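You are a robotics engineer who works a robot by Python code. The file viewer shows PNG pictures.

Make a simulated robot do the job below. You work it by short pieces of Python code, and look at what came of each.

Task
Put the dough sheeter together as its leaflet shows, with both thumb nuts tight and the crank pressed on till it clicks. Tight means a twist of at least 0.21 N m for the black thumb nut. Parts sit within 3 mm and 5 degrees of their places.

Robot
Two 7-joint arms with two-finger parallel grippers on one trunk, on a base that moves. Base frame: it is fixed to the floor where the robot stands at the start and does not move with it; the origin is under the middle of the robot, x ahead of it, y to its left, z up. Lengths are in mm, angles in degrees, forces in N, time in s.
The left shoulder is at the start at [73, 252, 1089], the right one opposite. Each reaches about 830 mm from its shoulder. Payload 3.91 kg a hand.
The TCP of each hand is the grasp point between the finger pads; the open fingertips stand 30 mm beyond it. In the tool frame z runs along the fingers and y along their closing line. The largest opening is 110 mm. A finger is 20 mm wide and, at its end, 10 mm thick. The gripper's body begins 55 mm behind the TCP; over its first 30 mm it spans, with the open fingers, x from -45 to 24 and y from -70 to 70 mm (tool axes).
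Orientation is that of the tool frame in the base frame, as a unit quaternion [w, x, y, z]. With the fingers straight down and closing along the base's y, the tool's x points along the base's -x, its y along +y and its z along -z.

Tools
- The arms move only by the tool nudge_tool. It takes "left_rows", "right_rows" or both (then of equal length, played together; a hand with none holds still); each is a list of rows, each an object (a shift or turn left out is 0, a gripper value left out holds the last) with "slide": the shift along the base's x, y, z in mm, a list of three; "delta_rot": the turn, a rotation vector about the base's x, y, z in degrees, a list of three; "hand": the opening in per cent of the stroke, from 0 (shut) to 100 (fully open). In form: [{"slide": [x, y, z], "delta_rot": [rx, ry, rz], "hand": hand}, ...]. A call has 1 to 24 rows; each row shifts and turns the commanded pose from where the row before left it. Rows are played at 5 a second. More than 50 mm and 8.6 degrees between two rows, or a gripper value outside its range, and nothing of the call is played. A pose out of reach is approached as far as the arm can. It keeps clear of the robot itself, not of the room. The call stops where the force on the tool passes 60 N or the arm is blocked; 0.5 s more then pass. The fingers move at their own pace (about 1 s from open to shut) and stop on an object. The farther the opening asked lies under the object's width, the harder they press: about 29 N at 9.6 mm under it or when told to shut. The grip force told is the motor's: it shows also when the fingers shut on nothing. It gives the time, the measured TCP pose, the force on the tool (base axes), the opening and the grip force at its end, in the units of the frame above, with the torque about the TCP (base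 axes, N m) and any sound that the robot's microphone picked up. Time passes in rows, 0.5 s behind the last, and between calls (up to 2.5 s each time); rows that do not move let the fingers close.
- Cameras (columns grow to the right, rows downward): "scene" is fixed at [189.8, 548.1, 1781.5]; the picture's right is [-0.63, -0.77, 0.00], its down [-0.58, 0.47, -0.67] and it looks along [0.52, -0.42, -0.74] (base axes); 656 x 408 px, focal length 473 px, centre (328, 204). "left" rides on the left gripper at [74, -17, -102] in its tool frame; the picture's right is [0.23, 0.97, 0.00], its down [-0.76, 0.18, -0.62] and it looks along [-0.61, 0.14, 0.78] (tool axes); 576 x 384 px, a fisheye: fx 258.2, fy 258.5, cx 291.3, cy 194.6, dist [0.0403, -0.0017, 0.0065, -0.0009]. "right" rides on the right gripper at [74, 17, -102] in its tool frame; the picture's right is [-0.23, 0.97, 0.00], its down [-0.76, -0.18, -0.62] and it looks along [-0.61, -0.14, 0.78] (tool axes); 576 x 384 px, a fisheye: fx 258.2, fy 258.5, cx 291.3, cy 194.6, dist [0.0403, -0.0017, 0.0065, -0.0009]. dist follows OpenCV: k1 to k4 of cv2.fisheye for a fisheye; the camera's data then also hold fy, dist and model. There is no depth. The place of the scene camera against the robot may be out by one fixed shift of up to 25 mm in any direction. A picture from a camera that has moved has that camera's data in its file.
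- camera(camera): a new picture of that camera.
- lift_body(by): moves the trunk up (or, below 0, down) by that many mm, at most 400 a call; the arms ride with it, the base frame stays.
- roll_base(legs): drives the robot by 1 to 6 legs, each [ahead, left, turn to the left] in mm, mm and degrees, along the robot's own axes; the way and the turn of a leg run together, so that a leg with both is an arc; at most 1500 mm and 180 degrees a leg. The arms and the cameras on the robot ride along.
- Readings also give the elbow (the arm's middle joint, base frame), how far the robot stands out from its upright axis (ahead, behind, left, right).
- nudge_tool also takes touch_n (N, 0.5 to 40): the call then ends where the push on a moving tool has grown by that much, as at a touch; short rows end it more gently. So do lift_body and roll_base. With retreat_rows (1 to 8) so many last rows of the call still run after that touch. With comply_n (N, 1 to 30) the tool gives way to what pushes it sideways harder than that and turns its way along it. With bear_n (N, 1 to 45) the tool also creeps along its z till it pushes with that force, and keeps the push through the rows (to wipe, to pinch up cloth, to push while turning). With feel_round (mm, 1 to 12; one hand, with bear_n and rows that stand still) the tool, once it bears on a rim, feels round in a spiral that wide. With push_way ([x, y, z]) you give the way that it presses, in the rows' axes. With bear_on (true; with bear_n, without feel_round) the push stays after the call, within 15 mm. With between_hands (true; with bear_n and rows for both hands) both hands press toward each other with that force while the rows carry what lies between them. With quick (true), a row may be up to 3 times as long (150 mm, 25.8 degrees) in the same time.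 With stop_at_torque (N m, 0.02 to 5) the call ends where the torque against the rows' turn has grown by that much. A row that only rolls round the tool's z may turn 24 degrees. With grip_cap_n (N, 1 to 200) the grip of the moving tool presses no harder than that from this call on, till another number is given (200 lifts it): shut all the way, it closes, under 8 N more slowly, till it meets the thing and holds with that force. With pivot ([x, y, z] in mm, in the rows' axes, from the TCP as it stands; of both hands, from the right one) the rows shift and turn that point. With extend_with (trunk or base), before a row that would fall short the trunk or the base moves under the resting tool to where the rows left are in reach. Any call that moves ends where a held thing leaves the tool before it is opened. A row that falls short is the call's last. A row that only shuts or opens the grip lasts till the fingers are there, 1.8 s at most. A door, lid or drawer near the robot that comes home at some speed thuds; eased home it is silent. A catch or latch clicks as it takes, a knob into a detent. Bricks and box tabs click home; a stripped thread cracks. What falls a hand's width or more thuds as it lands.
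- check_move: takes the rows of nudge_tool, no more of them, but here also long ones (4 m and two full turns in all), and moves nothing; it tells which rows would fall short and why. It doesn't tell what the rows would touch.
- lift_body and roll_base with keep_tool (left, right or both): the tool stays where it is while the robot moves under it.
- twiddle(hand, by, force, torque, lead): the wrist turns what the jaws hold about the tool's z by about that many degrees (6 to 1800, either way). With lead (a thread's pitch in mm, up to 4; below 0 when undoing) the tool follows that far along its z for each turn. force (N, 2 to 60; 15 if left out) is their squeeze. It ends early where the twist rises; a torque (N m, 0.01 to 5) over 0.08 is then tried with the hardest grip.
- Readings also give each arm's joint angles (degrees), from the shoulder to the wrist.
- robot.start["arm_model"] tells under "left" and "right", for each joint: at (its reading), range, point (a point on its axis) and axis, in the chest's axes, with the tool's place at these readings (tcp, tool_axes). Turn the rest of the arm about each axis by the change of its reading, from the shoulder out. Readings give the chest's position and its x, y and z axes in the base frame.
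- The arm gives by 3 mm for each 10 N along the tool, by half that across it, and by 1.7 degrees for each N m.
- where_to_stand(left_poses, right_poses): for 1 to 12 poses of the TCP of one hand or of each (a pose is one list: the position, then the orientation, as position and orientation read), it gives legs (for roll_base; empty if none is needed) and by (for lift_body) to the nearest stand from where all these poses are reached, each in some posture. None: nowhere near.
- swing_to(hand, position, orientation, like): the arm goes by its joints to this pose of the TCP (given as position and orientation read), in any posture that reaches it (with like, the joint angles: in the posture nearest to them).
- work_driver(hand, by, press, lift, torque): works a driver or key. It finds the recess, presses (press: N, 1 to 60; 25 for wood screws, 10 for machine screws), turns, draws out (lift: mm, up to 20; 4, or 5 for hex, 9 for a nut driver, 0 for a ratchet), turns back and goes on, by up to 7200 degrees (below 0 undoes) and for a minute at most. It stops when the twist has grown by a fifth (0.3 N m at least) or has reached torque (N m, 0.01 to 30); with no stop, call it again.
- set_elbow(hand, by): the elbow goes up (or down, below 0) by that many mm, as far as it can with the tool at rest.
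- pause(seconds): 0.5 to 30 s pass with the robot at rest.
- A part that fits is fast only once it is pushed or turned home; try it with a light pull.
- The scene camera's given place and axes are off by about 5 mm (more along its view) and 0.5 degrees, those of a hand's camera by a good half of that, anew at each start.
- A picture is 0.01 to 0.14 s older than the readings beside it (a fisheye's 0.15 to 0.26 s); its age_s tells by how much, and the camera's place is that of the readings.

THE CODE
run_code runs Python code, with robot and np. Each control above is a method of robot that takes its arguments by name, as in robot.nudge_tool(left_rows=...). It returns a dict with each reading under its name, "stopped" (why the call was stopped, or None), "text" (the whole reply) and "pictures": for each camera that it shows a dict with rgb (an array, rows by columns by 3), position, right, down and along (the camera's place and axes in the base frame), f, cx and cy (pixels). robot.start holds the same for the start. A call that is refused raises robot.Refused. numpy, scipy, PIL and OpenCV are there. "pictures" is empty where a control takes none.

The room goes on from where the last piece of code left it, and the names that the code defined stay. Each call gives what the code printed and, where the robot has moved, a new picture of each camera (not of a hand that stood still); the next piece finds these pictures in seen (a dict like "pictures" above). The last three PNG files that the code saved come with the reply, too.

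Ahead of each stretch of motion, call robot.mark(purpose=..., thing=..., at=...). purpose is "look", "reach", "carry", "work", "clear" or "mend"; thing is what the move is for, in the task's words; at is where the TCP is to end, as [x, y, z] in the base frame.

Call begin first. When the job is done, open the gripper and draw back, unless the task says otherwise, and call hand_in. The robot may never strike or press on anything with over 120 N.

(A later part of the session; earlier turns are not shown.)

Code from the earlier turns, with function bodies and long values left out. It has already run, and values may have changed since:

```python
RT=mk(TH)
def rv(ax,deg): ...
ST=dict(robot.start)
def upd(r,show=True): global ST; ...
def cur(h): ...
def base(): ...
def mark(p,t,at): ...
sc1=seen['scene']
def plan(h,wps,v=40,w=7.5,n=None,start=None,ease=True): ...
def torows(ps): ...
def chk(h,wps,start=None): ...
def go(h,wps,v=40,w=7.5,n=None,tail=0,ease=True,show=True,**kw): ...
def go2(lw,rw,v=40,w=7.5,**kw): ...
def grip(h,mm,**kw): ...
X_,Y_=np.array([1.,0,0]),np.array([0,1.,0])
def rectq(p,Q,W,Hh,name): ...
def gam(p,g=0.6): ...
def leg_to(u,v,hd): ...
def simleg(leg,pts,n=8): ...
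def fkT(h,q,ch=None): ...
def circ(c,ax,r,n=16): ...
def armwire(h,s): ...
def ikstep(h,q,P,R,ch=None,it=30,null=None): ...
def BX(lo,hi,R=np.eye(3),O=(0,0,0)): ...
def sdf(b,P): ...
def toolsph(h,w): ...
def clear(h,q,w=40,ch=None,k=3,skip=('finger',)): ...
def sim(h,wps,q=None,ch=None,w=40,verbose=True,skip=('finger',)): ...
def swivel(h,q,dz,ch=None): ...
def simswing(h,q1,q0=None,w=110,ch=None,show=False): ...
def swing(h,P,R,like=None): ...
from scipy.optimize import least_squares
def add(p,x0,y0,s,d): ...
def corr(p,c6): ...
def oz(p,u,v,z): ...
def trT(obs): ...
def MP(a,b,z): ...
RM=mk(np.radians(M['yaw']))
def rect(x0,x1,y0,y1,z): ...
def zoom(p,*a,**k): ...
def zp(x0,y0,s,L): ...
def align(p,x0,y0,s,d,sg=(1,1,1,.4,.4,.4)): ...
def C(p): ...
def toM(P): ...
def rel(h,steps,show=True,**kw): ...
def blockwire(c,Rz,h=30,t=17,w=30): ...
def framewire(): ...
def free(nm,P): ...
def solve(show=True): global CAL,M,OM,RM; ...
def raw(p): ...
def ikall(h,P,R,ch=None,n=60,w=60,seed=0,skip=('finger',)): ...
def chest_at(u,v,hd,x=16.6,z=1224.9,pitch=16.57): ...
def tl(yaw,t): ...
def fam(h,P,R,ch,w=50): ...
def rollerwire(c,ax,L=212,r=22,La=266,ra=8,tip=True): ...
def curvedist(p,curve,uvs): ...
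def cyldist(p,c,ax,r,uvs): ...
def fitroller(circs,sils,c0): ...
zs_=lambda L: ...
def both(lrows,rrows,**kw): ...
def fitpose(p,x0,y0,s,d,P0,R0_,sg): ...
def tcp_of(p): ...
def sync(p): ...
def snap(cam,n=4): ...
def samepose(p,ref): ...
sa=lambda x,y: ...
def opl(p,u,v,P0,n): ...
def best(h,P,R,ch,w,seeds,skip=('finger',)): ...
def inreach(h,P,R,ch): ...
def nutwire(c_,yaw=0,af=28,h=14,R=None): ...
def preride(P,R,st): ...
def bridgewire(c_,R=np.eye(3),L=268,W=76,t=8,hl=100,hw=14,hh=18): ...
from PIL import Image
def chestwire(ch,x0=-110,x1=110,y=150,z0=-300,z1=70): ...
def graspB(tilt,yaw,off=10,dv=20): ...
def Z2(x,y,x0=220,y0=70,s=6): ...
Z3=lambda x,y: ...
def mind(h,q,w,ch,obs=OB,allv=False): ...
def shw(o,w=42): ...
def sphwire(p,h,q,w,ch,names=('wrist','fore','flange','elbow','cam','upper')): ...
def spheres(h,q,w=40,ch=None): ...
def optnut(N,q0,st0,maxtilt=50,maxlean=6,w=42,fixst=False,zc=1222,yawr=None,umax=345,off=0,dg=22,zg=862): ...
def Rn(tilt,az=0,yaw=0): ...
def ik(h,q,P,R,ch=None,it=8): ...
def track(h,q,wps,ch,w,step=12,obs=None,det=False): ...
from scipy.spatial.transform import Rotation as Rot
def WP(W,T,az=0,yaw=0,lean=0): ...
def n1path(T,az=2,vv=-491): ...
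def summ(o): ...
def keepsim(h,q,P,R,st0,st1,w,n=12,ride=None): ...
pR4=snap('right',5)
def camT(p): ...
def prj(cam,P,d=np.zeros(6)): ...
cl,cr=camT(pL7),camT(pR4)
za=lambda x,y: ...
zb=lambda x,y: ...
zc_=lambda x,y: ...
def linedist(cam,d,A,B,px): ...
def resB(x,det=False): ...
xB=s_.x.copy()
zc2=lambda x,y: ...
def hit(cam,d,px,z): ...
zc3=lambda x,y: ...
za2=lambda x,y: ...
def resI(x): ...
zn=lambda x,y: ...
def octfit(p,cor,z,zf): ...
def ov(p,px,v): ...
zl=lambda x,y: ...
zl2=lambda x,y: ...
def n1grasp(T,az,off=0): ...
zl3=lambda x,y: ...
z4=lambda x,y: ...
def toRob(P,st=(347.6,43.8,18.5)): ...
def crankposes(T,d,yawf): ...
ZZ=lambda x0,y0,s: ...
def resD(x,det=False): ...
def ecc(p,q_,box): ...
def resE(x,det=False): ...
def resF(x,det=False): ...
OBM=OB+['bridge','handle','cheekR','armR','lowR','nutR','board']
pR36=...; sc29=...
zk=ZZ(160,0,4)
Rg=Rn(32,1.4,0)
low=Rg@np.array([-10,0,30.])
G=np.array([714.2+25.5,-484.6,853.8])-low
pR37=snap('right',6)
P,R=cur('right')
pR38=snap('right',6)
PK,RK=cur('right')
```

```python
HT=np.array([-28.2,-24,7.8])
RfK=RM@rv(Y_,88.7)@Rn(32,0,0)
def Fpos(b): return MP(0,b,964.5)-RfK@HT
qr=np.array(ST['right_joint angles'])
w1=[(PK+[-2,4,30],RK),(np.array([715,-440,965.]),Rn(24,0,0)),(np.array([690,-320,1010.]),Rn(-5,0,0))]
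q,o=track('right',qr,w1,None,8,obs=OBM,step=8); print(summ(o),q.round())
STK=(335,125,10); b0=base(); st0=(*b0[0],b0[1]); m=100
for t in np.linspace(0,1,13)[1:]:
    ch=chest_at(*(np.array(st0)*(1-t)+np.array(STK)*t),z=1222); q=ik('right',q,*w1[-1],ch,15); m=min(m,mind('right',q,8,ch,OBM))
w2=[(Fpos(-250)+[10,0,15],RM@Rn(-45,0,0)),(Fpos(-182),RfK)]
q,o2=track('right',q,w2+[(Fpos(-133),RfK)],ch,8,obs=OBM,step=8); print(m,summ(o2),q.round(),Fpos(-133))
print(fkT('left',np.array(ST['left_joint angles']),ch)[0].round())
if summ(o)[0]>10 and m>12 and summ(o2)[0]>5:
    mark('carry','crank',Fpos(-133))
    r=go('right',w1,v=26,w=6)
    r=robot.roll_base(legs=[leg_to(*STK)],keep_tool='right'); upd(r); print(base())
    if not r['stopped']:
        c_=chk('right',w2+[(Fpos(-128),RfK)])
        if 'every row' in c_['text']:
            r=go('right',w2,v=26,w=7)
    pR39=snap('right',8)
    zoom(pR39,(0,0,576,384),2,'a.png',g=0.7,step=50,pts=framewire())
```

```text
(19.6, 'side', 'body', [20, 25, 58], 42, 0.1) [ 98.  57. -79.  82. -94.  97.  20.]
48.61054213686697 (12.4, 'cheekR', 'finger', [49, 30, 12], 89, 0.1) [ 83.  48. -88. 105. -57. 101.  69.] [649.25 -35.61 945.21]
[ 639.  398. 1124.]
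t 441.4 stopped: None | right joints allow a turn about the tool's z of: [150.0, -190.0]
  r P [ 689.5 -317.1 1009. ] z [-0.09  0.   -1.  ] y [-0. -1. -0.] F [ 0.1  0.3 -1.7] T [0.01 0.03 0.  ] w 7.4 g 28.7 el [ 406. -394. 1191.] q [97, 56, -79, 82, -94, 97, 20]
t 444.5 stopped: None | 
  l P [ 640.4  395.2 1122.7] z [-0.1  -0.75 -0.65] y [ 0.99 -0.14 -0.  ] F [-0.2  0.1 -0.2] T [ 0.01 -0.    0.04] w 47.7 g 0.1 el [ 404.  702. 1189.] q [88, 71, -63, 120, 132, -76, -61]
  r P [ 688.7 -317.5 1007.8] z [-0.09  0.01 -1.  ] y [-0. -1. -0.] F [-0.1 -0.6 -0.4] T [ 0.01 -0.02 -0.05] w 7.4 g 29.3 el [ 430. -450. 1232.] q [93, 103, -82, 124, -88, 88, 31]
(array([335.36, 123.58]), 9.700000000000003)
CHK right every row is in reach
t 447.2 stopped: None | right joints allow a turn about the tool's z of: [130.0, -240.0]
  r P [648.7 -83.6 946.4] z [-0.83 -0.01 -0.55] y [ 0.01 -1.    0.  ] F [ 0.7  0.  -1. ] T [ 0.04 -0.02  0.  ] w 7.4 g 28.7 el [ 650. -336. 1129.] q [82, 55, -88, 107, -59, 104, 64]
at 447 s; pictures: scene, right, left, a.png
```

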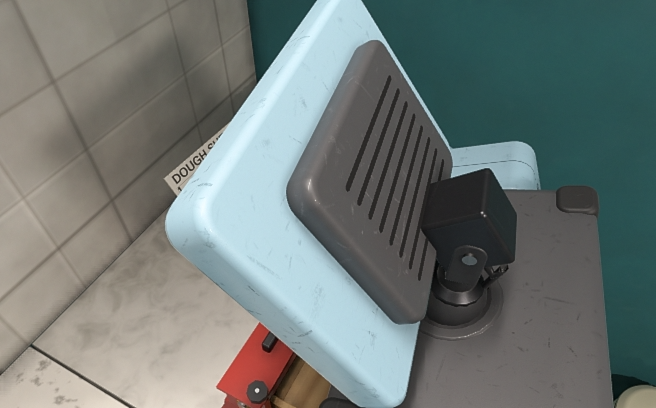

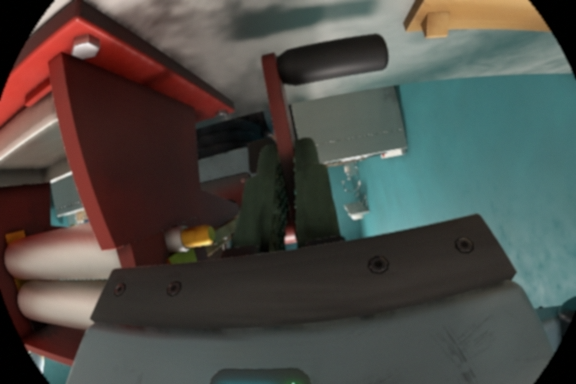

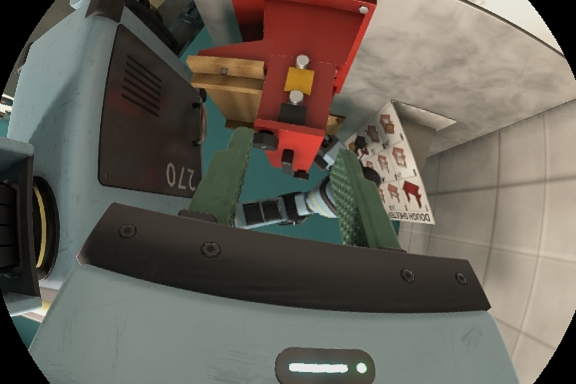

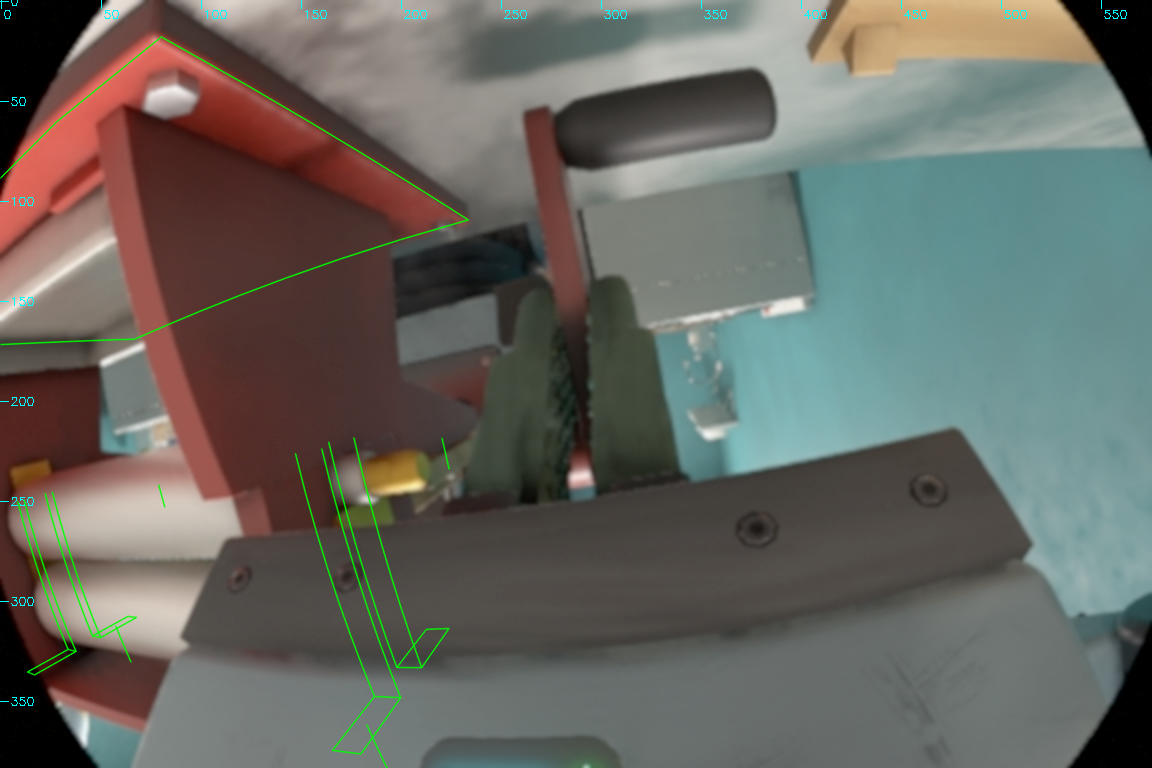

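```python
P,R=cur('right'); hub=P+R@HT
def cylw(c0,ax,r_,L):
    a=np.cross(ax,[0,0,1.]); a/=np.linalg.norm(a); b=np.cross(ax,a)
    return [np.array([c0+ax*l+r_*(a*np.cos(t)+b*np.sin(t)) for t in np.linspace(0,2*np.pi,24)]) for l in (0,L)]
zoom(pR39,(150,195,270,275),10,'a.png',g=0.7,step=10,pts=cylw(MP(0,-133,964.5),-RM[:,1],5.7,19)+cylw(hub,R[:,1],13,20))
zoom(pR39,(0,0,260,300),3,'b.png',g=0.7,step=20)
zoom(pR39,(150,195,270,275),10,'c.png',g=0.7,step=10)
print(toM(hub),np.round([toM(x) for x in framewire()[-1]],1))
print(ecc(pR38,pR39,(280,40,385,80)))
```

```text
[  -0.91 -184.04  967.96] [[-119.8 -145.1  861.3]
 [  79.2 -145.1  861.3]
 [  79.2  145.1  861.3]
 [-119.8  145.1  861.3]
 [-119.8 -145.1  861.3]]
[ 4.02 -2.22]
at 447 s; pictures: a.png, b.png, c.png
```

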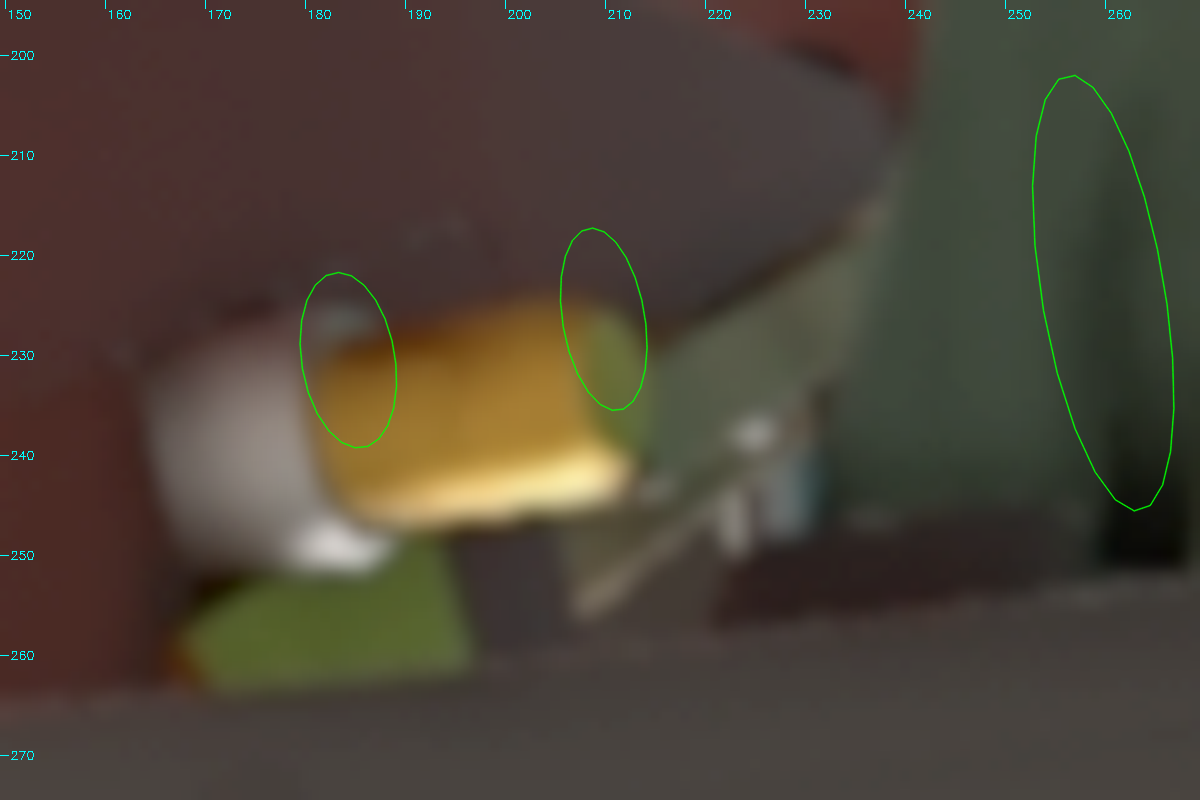

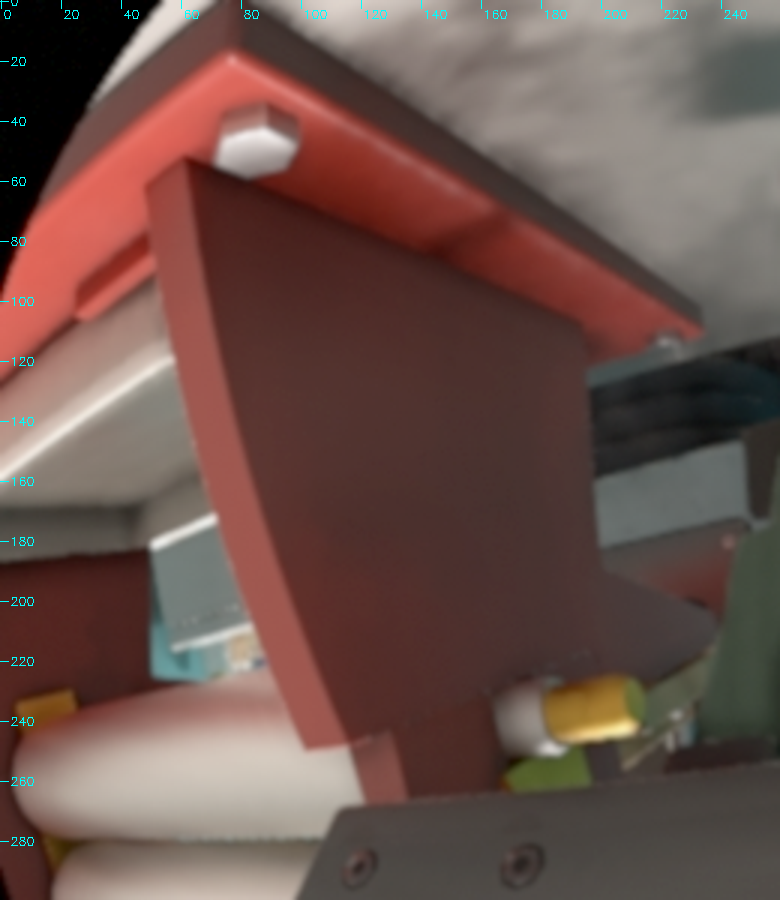

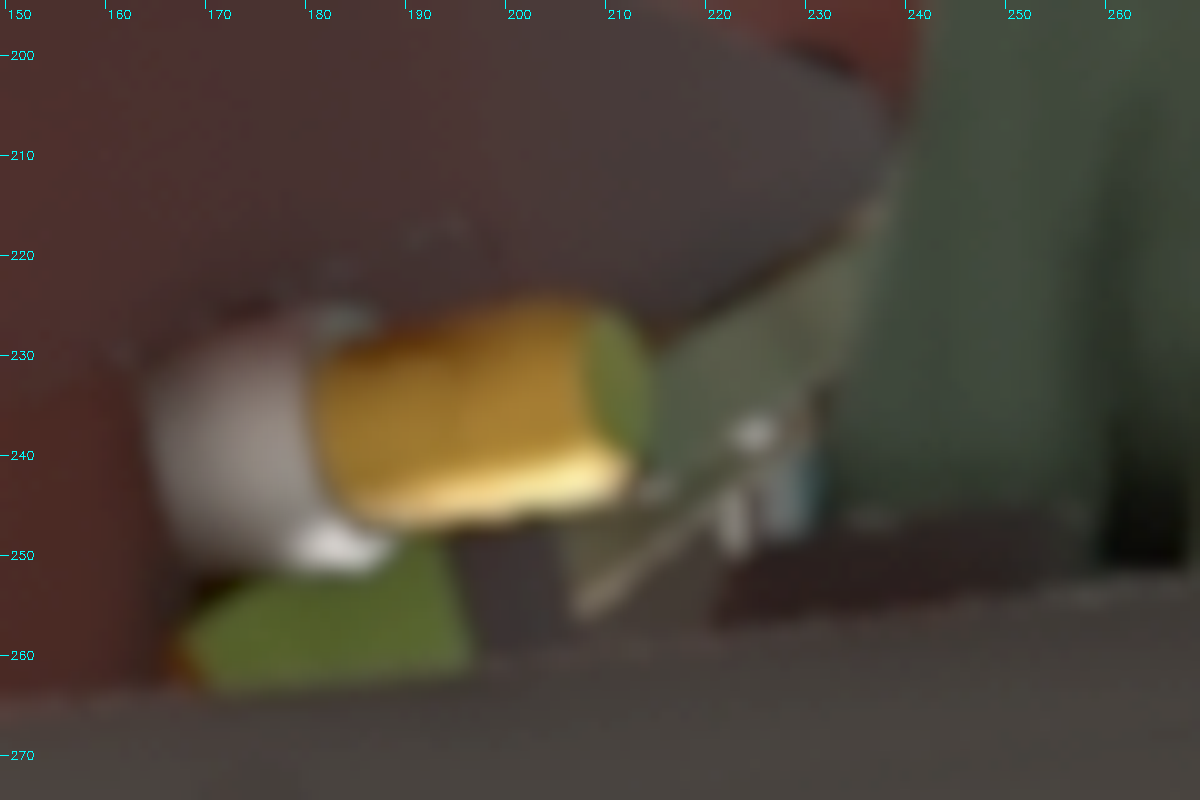

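```python
cr5=camT(pR39); k3=ZZ(0,0,3); k10=ZZ(150,195,10)
def resK(x,det=False):
    d=x[:6]; zt,bt,ac,zs,a1,a2,bb=x[6:]
    e=[]
    for P_,px,s in [(MP(a1,-bb,861),k3(232,55),1),(MP(a2,-bb,861),k3(704,332),1),(MP(ac,-122.5,861),k3(187,157),.8),(MP(ac,-111.4,861),k3(145,187),.8),(MP(-ac,-122.5,861),k3(584,323),1),(MP(ac,-111.4,zs),k3(306,749),.8),(MP(ac,-122.5,zs),k3(351,742),.8),(MP(40,-122.5,zs+2.5),k3(390,733),2),
        (MP(0,bt,zt),k10(617,385),.7),(MP(0,-133,zt),k10(358,432),1),(MP(0,-122.5,zt),k10(218,445),1.5),(MP(-ac,111.4,861),k3(150,548),30)]:
        e+=list((prj(cr5,P_,d)[0]-px)/s)
    e.append(linedist(cr5,d,MP(-ac,111.4,865),MP(-ac,111.4,950),k3(150,600))/0.8)
    if det: print(np.round(e,1))
    return np.r_[e,d[:3]/3,d[3:]/0.4,(x[6:]-[964.5,-152,62,956.5,79.2,-119.8,145.1])/[1,1.5,1,1,1.5,1.5,1]]
s_=least_squares(resK,np.r_[np.zeros(6),964.5,-152,62,956.5,79.2,-119.8,145.1]); resK(s_.x,True); xK=s_.x; print(xK.round(2))
O=cr5[0]; Q=Rot.from_rotvec(np.radians(xK[3:6])).as_matrix()
hubT=O+xK[:3]+Q@(hub-O); print(toM(hubT).round(2),'axis',(RM.T@Q@-R[:,1]).round(4))
print(np.sqrt(np.diag(np.linalg.inv(s_.jac.T@s_.jac)))[:6].round(2))
```

```text
[ -0.2  -0.3  -2.4  -5.9  10.3   3.3  11.1   4.   -7.9  -7.6 -11.7   4.9 -12.2   4.    4.2  -1.4   0.8  -2.5   8.9  -2.7   6.3  -0.7  -0.2  -0.3
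  -1.1]
[  -0.48    7.06   -2.1    -3.07    2.46    0.71  967.9  -145.94   62.17  954.98   77.9  -123.72  145.3 ]
[  -0.69 -177.36  969.94] axis [-0.02  1.   -0.05]
[0.97 0.69 1.   0.27 0.22 0.21]
at 447 s; pictures: none, as the robot has not moved
```

```python
def ob(cam,px,b,d=np.zeros(6)):
    s=least_squares(lambda x:prj(cam,MP(x[0],b,x[1]),d)[0]-px,[20,930]); return s.x.round(1)
for nm,px,b_ in [('base near',k3(232,55),-145.1),('base far',k3(704,332),-145.1),('ch bot out',k3(187,157),-122.5),('ch bot in',k3(145,187),-111.4),('ch far',k3(584,323),-122.5),('ch top in',k3(306,749),-111.4),('ch top out',k3(351,742),-122.5),('post',k3(390,733),-122.5),('post2',k3(406,798),-122.5),('post in',k3(366,803),-111.4),('axle root',k10(218,445),-122.5),('shoulder',k10(358,432),-133),('tip',k10(617,385),-152)]:
    print(nm,ob(cr5,px,b_))
# the same corners from the earlier picture that was fitted to the frame
dr0=xB[12:18]
for nm,px,b_ in [('step out rear',zc_(1122,76),-122.5),('step in rear',zc_(1070,92),-111.4),('step out front',zc_(1138,118),-122.5),('step in front',zc_(1089,133),-111.4)]: print(nm,ob(cr,px,b_,dr0))
k16=ZZ(180,145,16)
for nm,px,b_ in [('tip',k16(645,308),-152),('shoulder',k16(432,352),-133)]: print(nm,ob(cr,px,b_,dr0))
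zoom(pR4,(170,70,250,180),9,'a.png',g=0.6,step=10)
```

```text
base near [ 80.9 862.2]
base far [-121.9  861.9]
ch bot out [ 71.  863.8]
ch bot in [ 71.7 864.1]
ch far [-71.1 863.6]
ch top in [ 51.4 960.1]
ch top out [ 50.5 960.1]
post [ 40.8 961.1]
post2 [ 41.4 972.9]
post in [ 41.1 973.3]
axle root [  2.  968.4]
shoulder [  1.1 969.1]
tip [  0.4 968.7]
step out rear [ 50.1 954. ]
step in rear [ 51.4 957.4]
step out front [ 40.6 955.5]
step in front [ 41.5 957.8]
tip [  0.6 964.9]
shoulder [  1.4 965. ]
at 447 s; pictures: a.png
```

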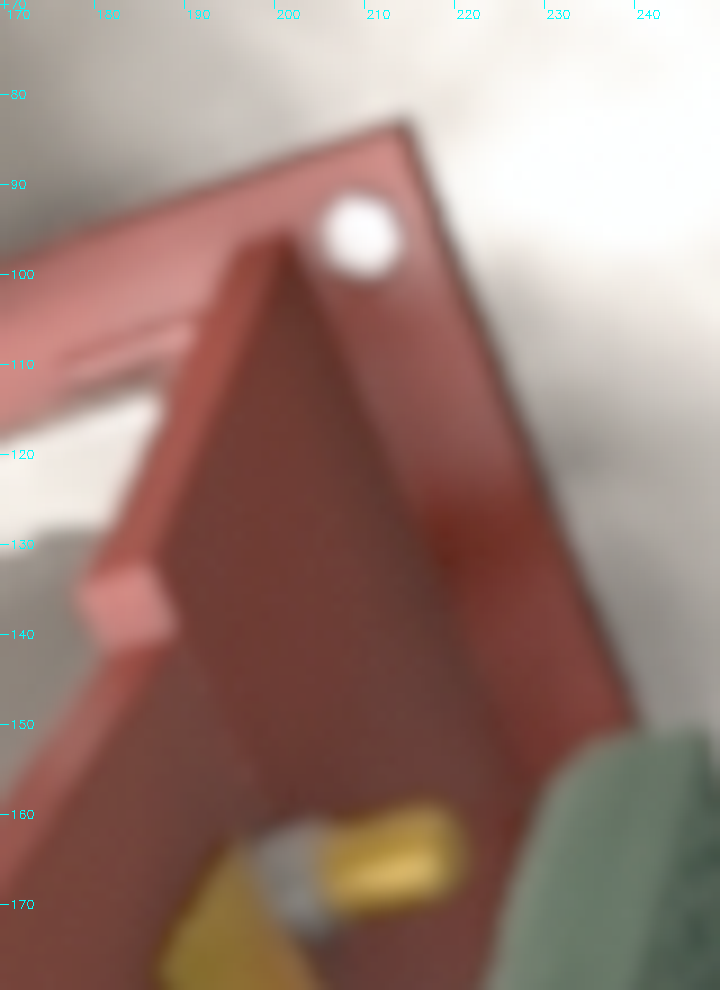

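```python
mark('carry','crank',Fpos(-133))
steps=[tuple(RM@np.array(s)) for s in [(0.7,5,0.3),(0.7,5,0.3),(0.5,5,0.2),(0,5,0),(0,5,0),(0,3,0)]+[(0,2,0)]*13]
r=rel('right',steps,touch_n=6)
pR40=snap('right',8); P,R=cur('right'); print(toM(P+R@HT))
zoom(pR40,(0,0,576,384),2,'a.png',g=0.7,step=50)
```

```text
t 451.6 stopped: stopped in row 19 (right hand): the force on the tool changed by as much as was asked; the commanded pose now lies on the row's line, as far along as the tool got | right joints allow a turn about the tool's z of: [110.0, -240.0] / heard: snap / stopped in row 19 (right hand): the force on the tool changed by as much as was asked; the commanded pose now lies on the row's line, as far along as the tool got
  r P [650.3 -34.5 947.1] z [-0.83 -0.01 -0.55] y [ 0.01 -1.    0.  ] F [-0.6 -0.4  0.1] T [ 0.03 -0.05 -0.04] w 7.4 g 29.4 el [ 675. -302. 1123.] q [84, 48, -89, 105, -57, 101, 68]
[   0.16 -134.99  966.53]
at 452 s; pictures: scene, right, a.png
```

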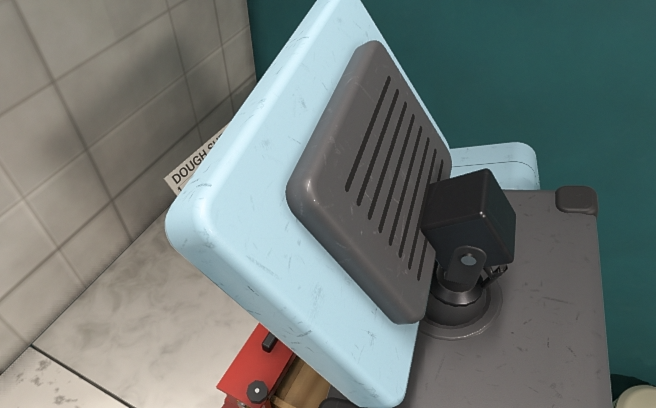

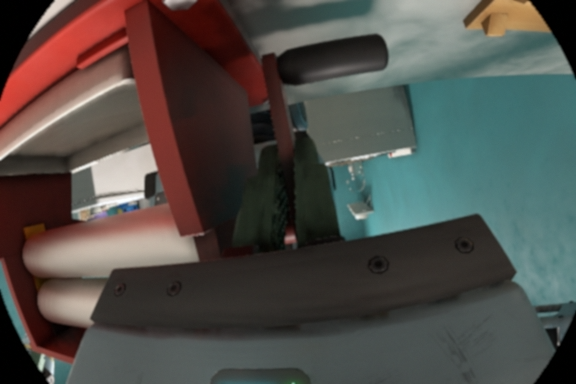

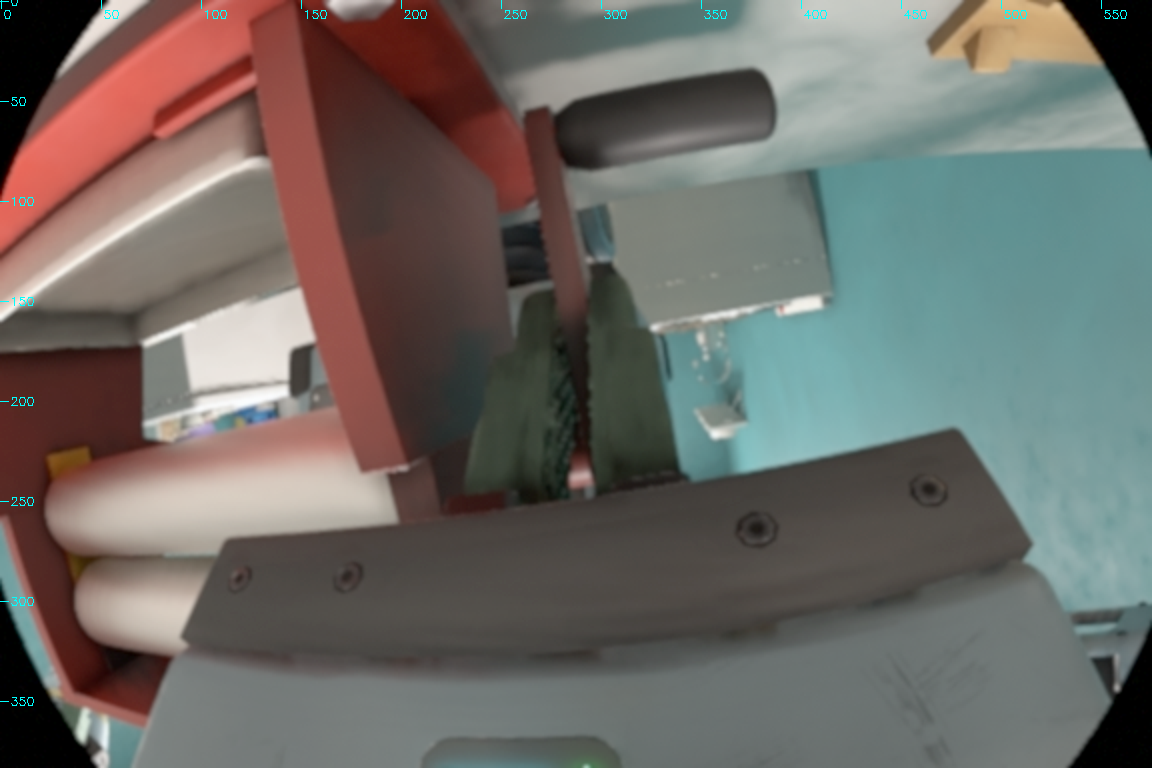

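```python
pL30=snap('left',5)
mark('work','crank',cur('right')[0]+[0,2,0])
r=rel('right',[tuple(RM@np.array([0,0.8,0]))]*9,touch_n=14)
pR41=snap('right',6); P,R=cur('right'); print(toM(P+R@HT)); pL31=snap('left',5)
print(ecc(pR40,pR41,(150,150,225,250)))
zoom(pR41,(0,0,576,384),2,'a.png',g=0.7,step=50)
zoom(pL30,(270,40,340,130),8,'b.png',step=10);zoom(pL31,(270,40,340,130),8,'c.png',step=10)
```

```text
t 454.1 stopped: stopped in row 9 (right hand): the force on the tool changed by as much as was asked; the commanded pose now lies on the row's line, as far along as the tool got | right joints allow a turn about the tool's z of: [110.0, -240.0] / stopped in row 9 (right hand): the force on the tool changed by as much as was asked; the commanded pose now lies on the row's line, as far along as the tool got
  r P [649.  -32.5 947.4] z [-0.83 -0.01 -0.55] y [ 0.01 -1.    0.  ] F [-1.6 -4.5  0.7] T [ 0.04 -0.06 -0.02] w 7.4 g 29.1 el [ 678. -301. 1119.] q [84, 47, -89, 105, -57, 101, 68]
[   0.06 -133.43  966.93]
[ 1.6  -0.46]
at 454 s; pictures: scene, a.png, b.png, c.png
```

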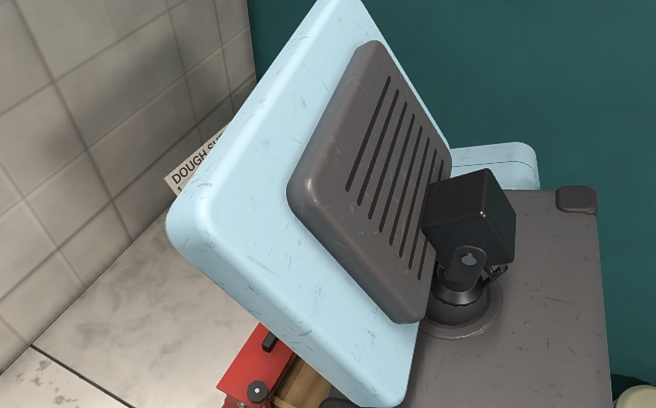

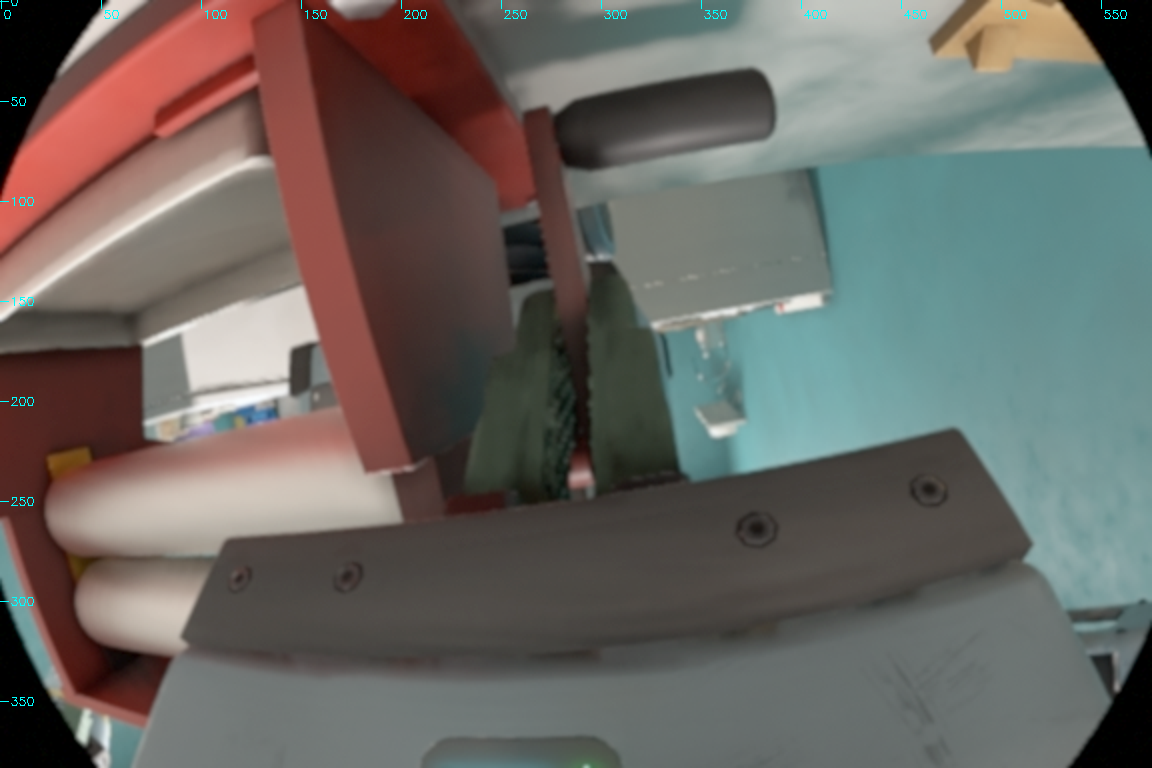

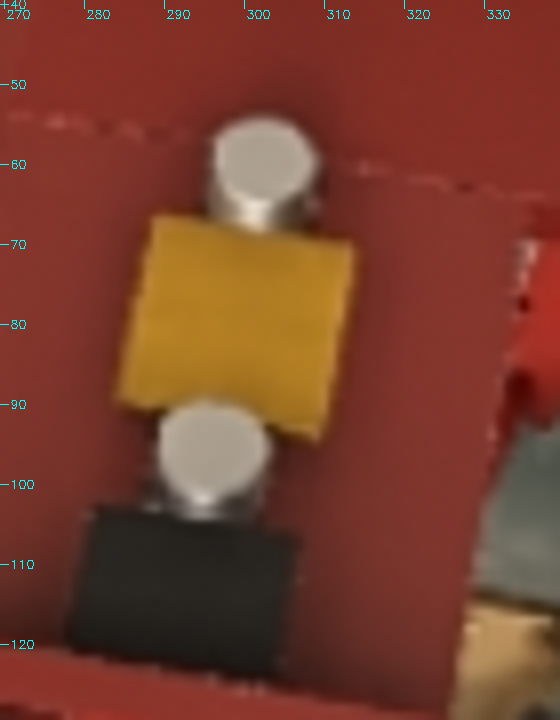

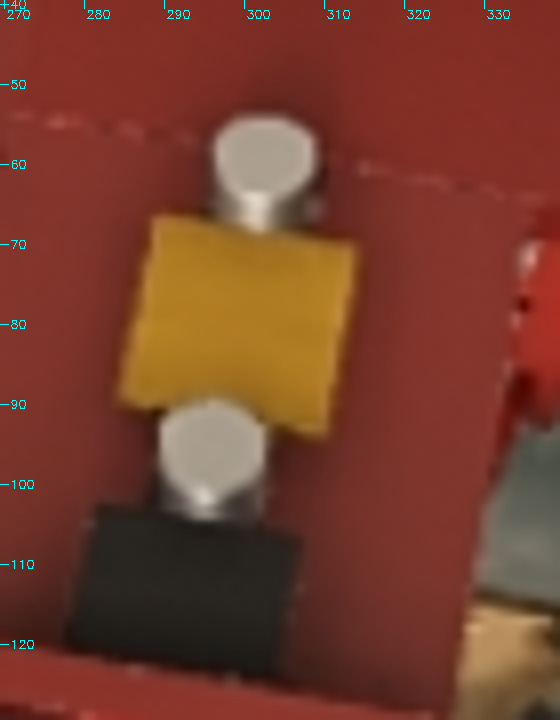

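```python
mark('work','crank',cur('right')[0]+[0,-3,0])
r=rel('right',[tuple(RM@np.array([0,-0.8,0]))]*5+[(0,0,0)]*3,touch_n=10)
print(r.get('right_mean force'), RT.T@np.array(r.get('right_mean force',[0,0,0])))
pR42=snap('right',6); P,R=cur('right'); print(toM(P+R@HT)); pL32=snap('left',5)
print(ecc(pR41,pR42,(150,150,225,250)))
zoom(pR42,(0,0,576,384),2,'a.png',g=0.7,step=50); zoom(pL32,(270,40,340,130),8,'c.png',step=10)
```

```text
t 455.9 stopped: None | right joints allow a turn about the tool's z of: [110.0, -240.0]
  r P [649.  -32.6 947.4] z [-0.83 -0.01 -0.55] y [ 0.01 -1.    0.  ] F [ 0.5  5.4 -0.4] T [ 0.01 -0.04 -0.03] w 7.4 g 28.9 el [ 677. -300. 1121.] q [83, 48, -89, 105, -57, 101, 68]
[-2.93, 5.18, -0.83] [-0.63  5.92 -0.83]
[   0.25 -134.2   967.97]
[-0.16 -0.06]
at 456 s; pictures: scene, a.png, c.png
```

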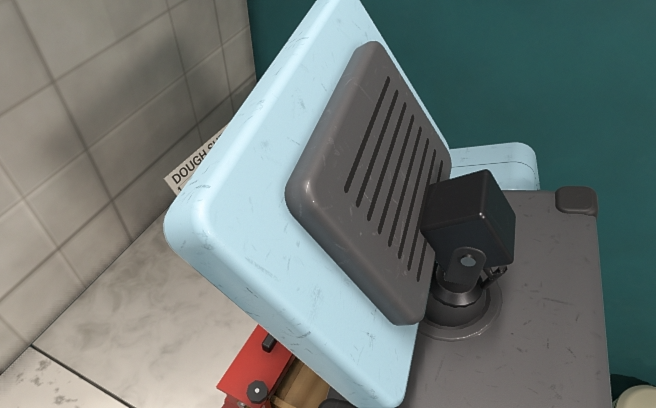

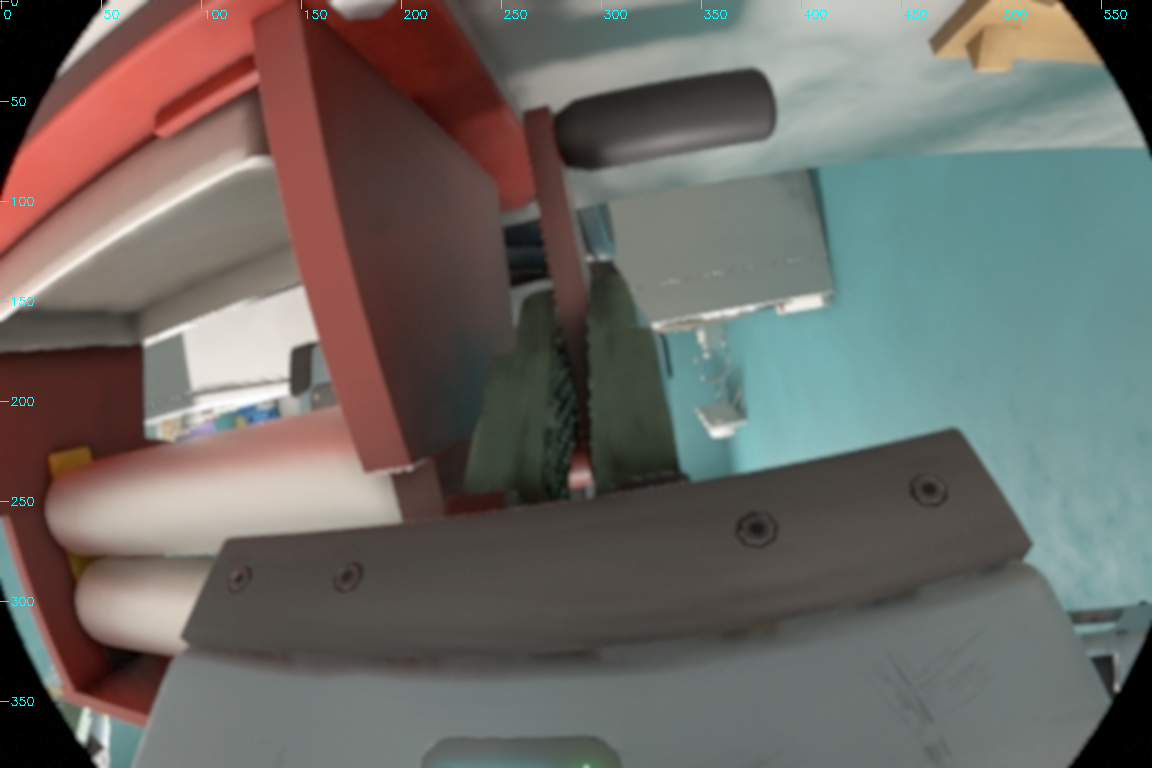

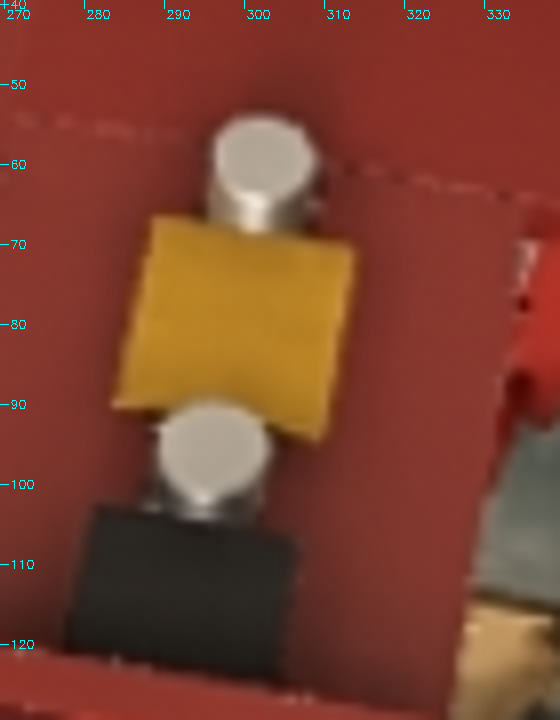

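```python
P,R=cur('right')
w3=[(P-R[:,2]*38,R,20),(np.array([705,-120,1015.]),RM@Rn(-42,0,0),70)]
q,o=track('right',np.array(ST['right_joint angles']),[w_[:2] for w_ in w3],None,20,obs=OBM,step=8); print(summ(o))
mark('clear','crank',w3[-1][0])
r=rel('right',[(0,1.0,0),(0,1.0,0),(0,0,0,20),(0,0,0),(0,0,0)])
P,R=cur('right')
w3=[(P-R[:,2]*38,R,20),(P+[44,-35,36],RM@Rn(-51,0,0),30),w3[1]]
r=go('right',w3,v=14,w=5)
pR43=snap('right',8); pL33=snap('left',6)
zoom(pR43,(0,0,576,384),2,'a.png',g=0.7,step=50); zoom(pL33,(150,0,430,220),4,'b.png',g=0.8,step=20)
```

```text
(5.2, 'cheekR', 'finger', [5, 20], 102, 0.1)
t 457.2 stopped: None | right joints allow a turn about the tool's z of: [110.0, -240.0]
  r P [649.1 -32.5 947.4] z [-0.83 -0.01 -0.55] y [ 0.01 -1.    0.  ] F [ 0.3 -0.3  0.2] T [0.02 0.01 0.  ] w 20.8 g 0.0 el [ 673. -301. 1120.] q [83, 48, -89, 105, -57, 101, 68]
t 460.0 stopped: None | right joints allow a turn about the tool's z of: [110.0, -230.0]
  r P [ 706.9 -120.8 1015.1] z [-0.67 -0.   -0.74] y [ 0. -1. -0.] F [-1.2 -0.3 -0.8] T [ 0.03 -0.   -0.01] w 70.5 g 0.0 el [ 638. -360. 1176.] q [92, 61, -83, 108, -62, 110, 62]
at 460 s; pictures: scene, right, a.png, b.png
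```

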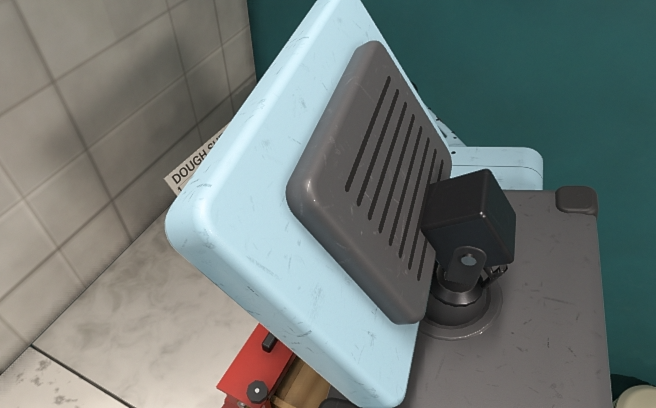

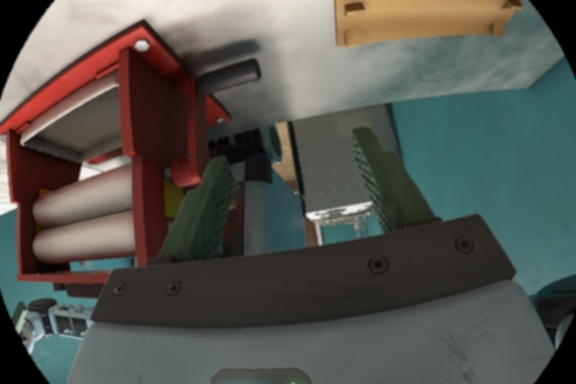

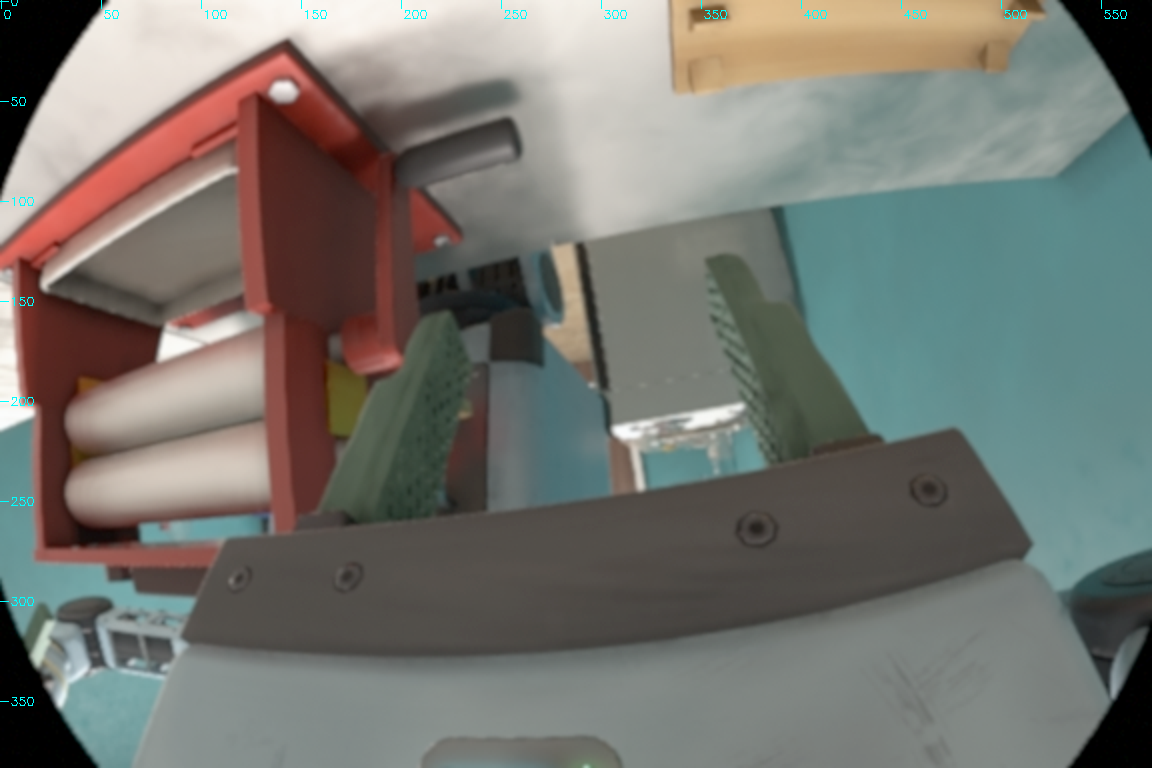

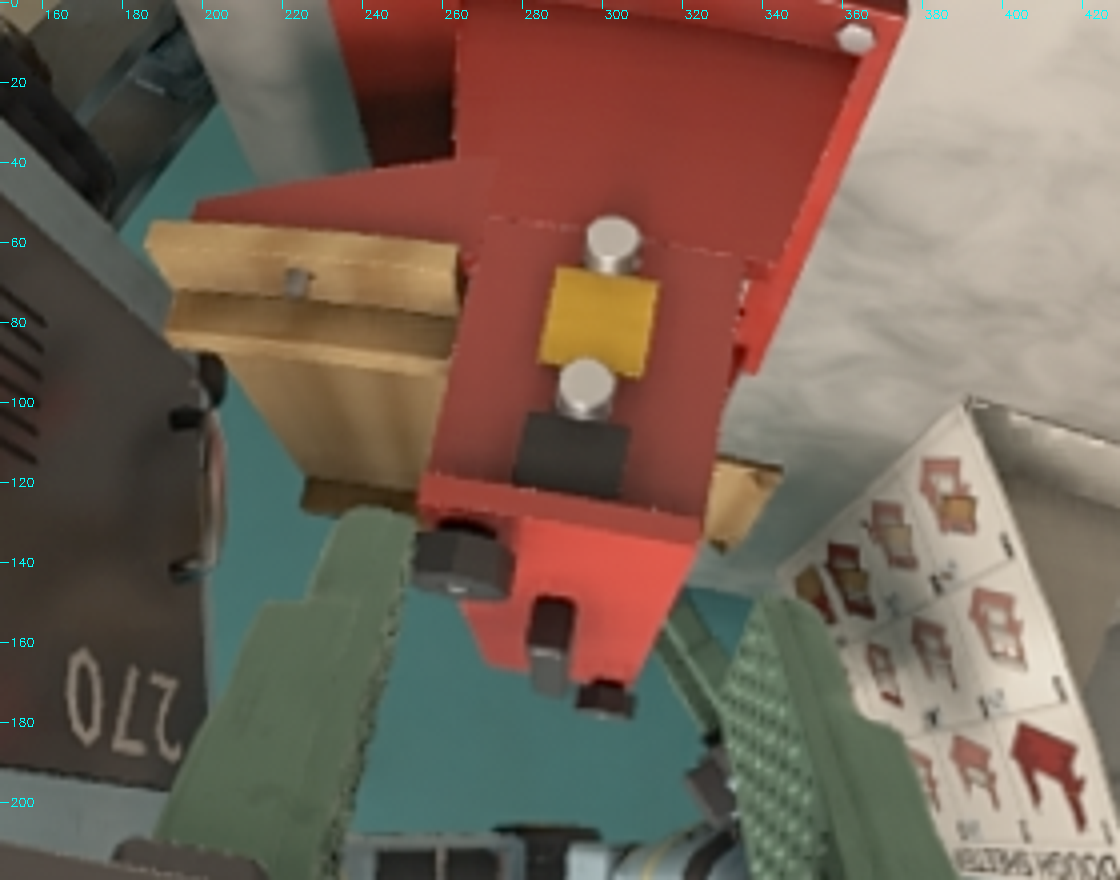

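```python
Wk=cylw(MP(0,-133,964.5),-RM[:,1],13,20)+cylw(MP(0,-168,877.5),-RM[:,1],11,52)+framewire()[-1:]
zoom(pR43,(100,20,280,230),5,'a.png',g=0.65,step=20,pts=Wk)
a_=np.asarray(sc1['rgb']).astype(np.uint8)[50:408,130:430]; b_=np.asarray(sc29['rgb']).astype(np.uint8)[50:408,130:430]
Image.fromarray(np.hstack([a_,b_])).resize((1500,895),Image.BICUBIC).save('b.png')
zoom(pR43,(0,50,140,290),4,'c.png',g=0.65,step=20)
for h in ('left','right'): print(h,clear(h,np.array(ST[h+'_joint angles']),70,k=3,skip=()))
```

```text
left [(120, 'finger', 'bridge'), (127, 'finger', 'nutL'), (135, 'finger', 'cheekL')]
right [(53, 'cam', 'leaf'), (58, 'cam', 'gus0'), (70, 'finger', 'bridge')]
at 460 s; pictures: a.png, b.png, c.png
```

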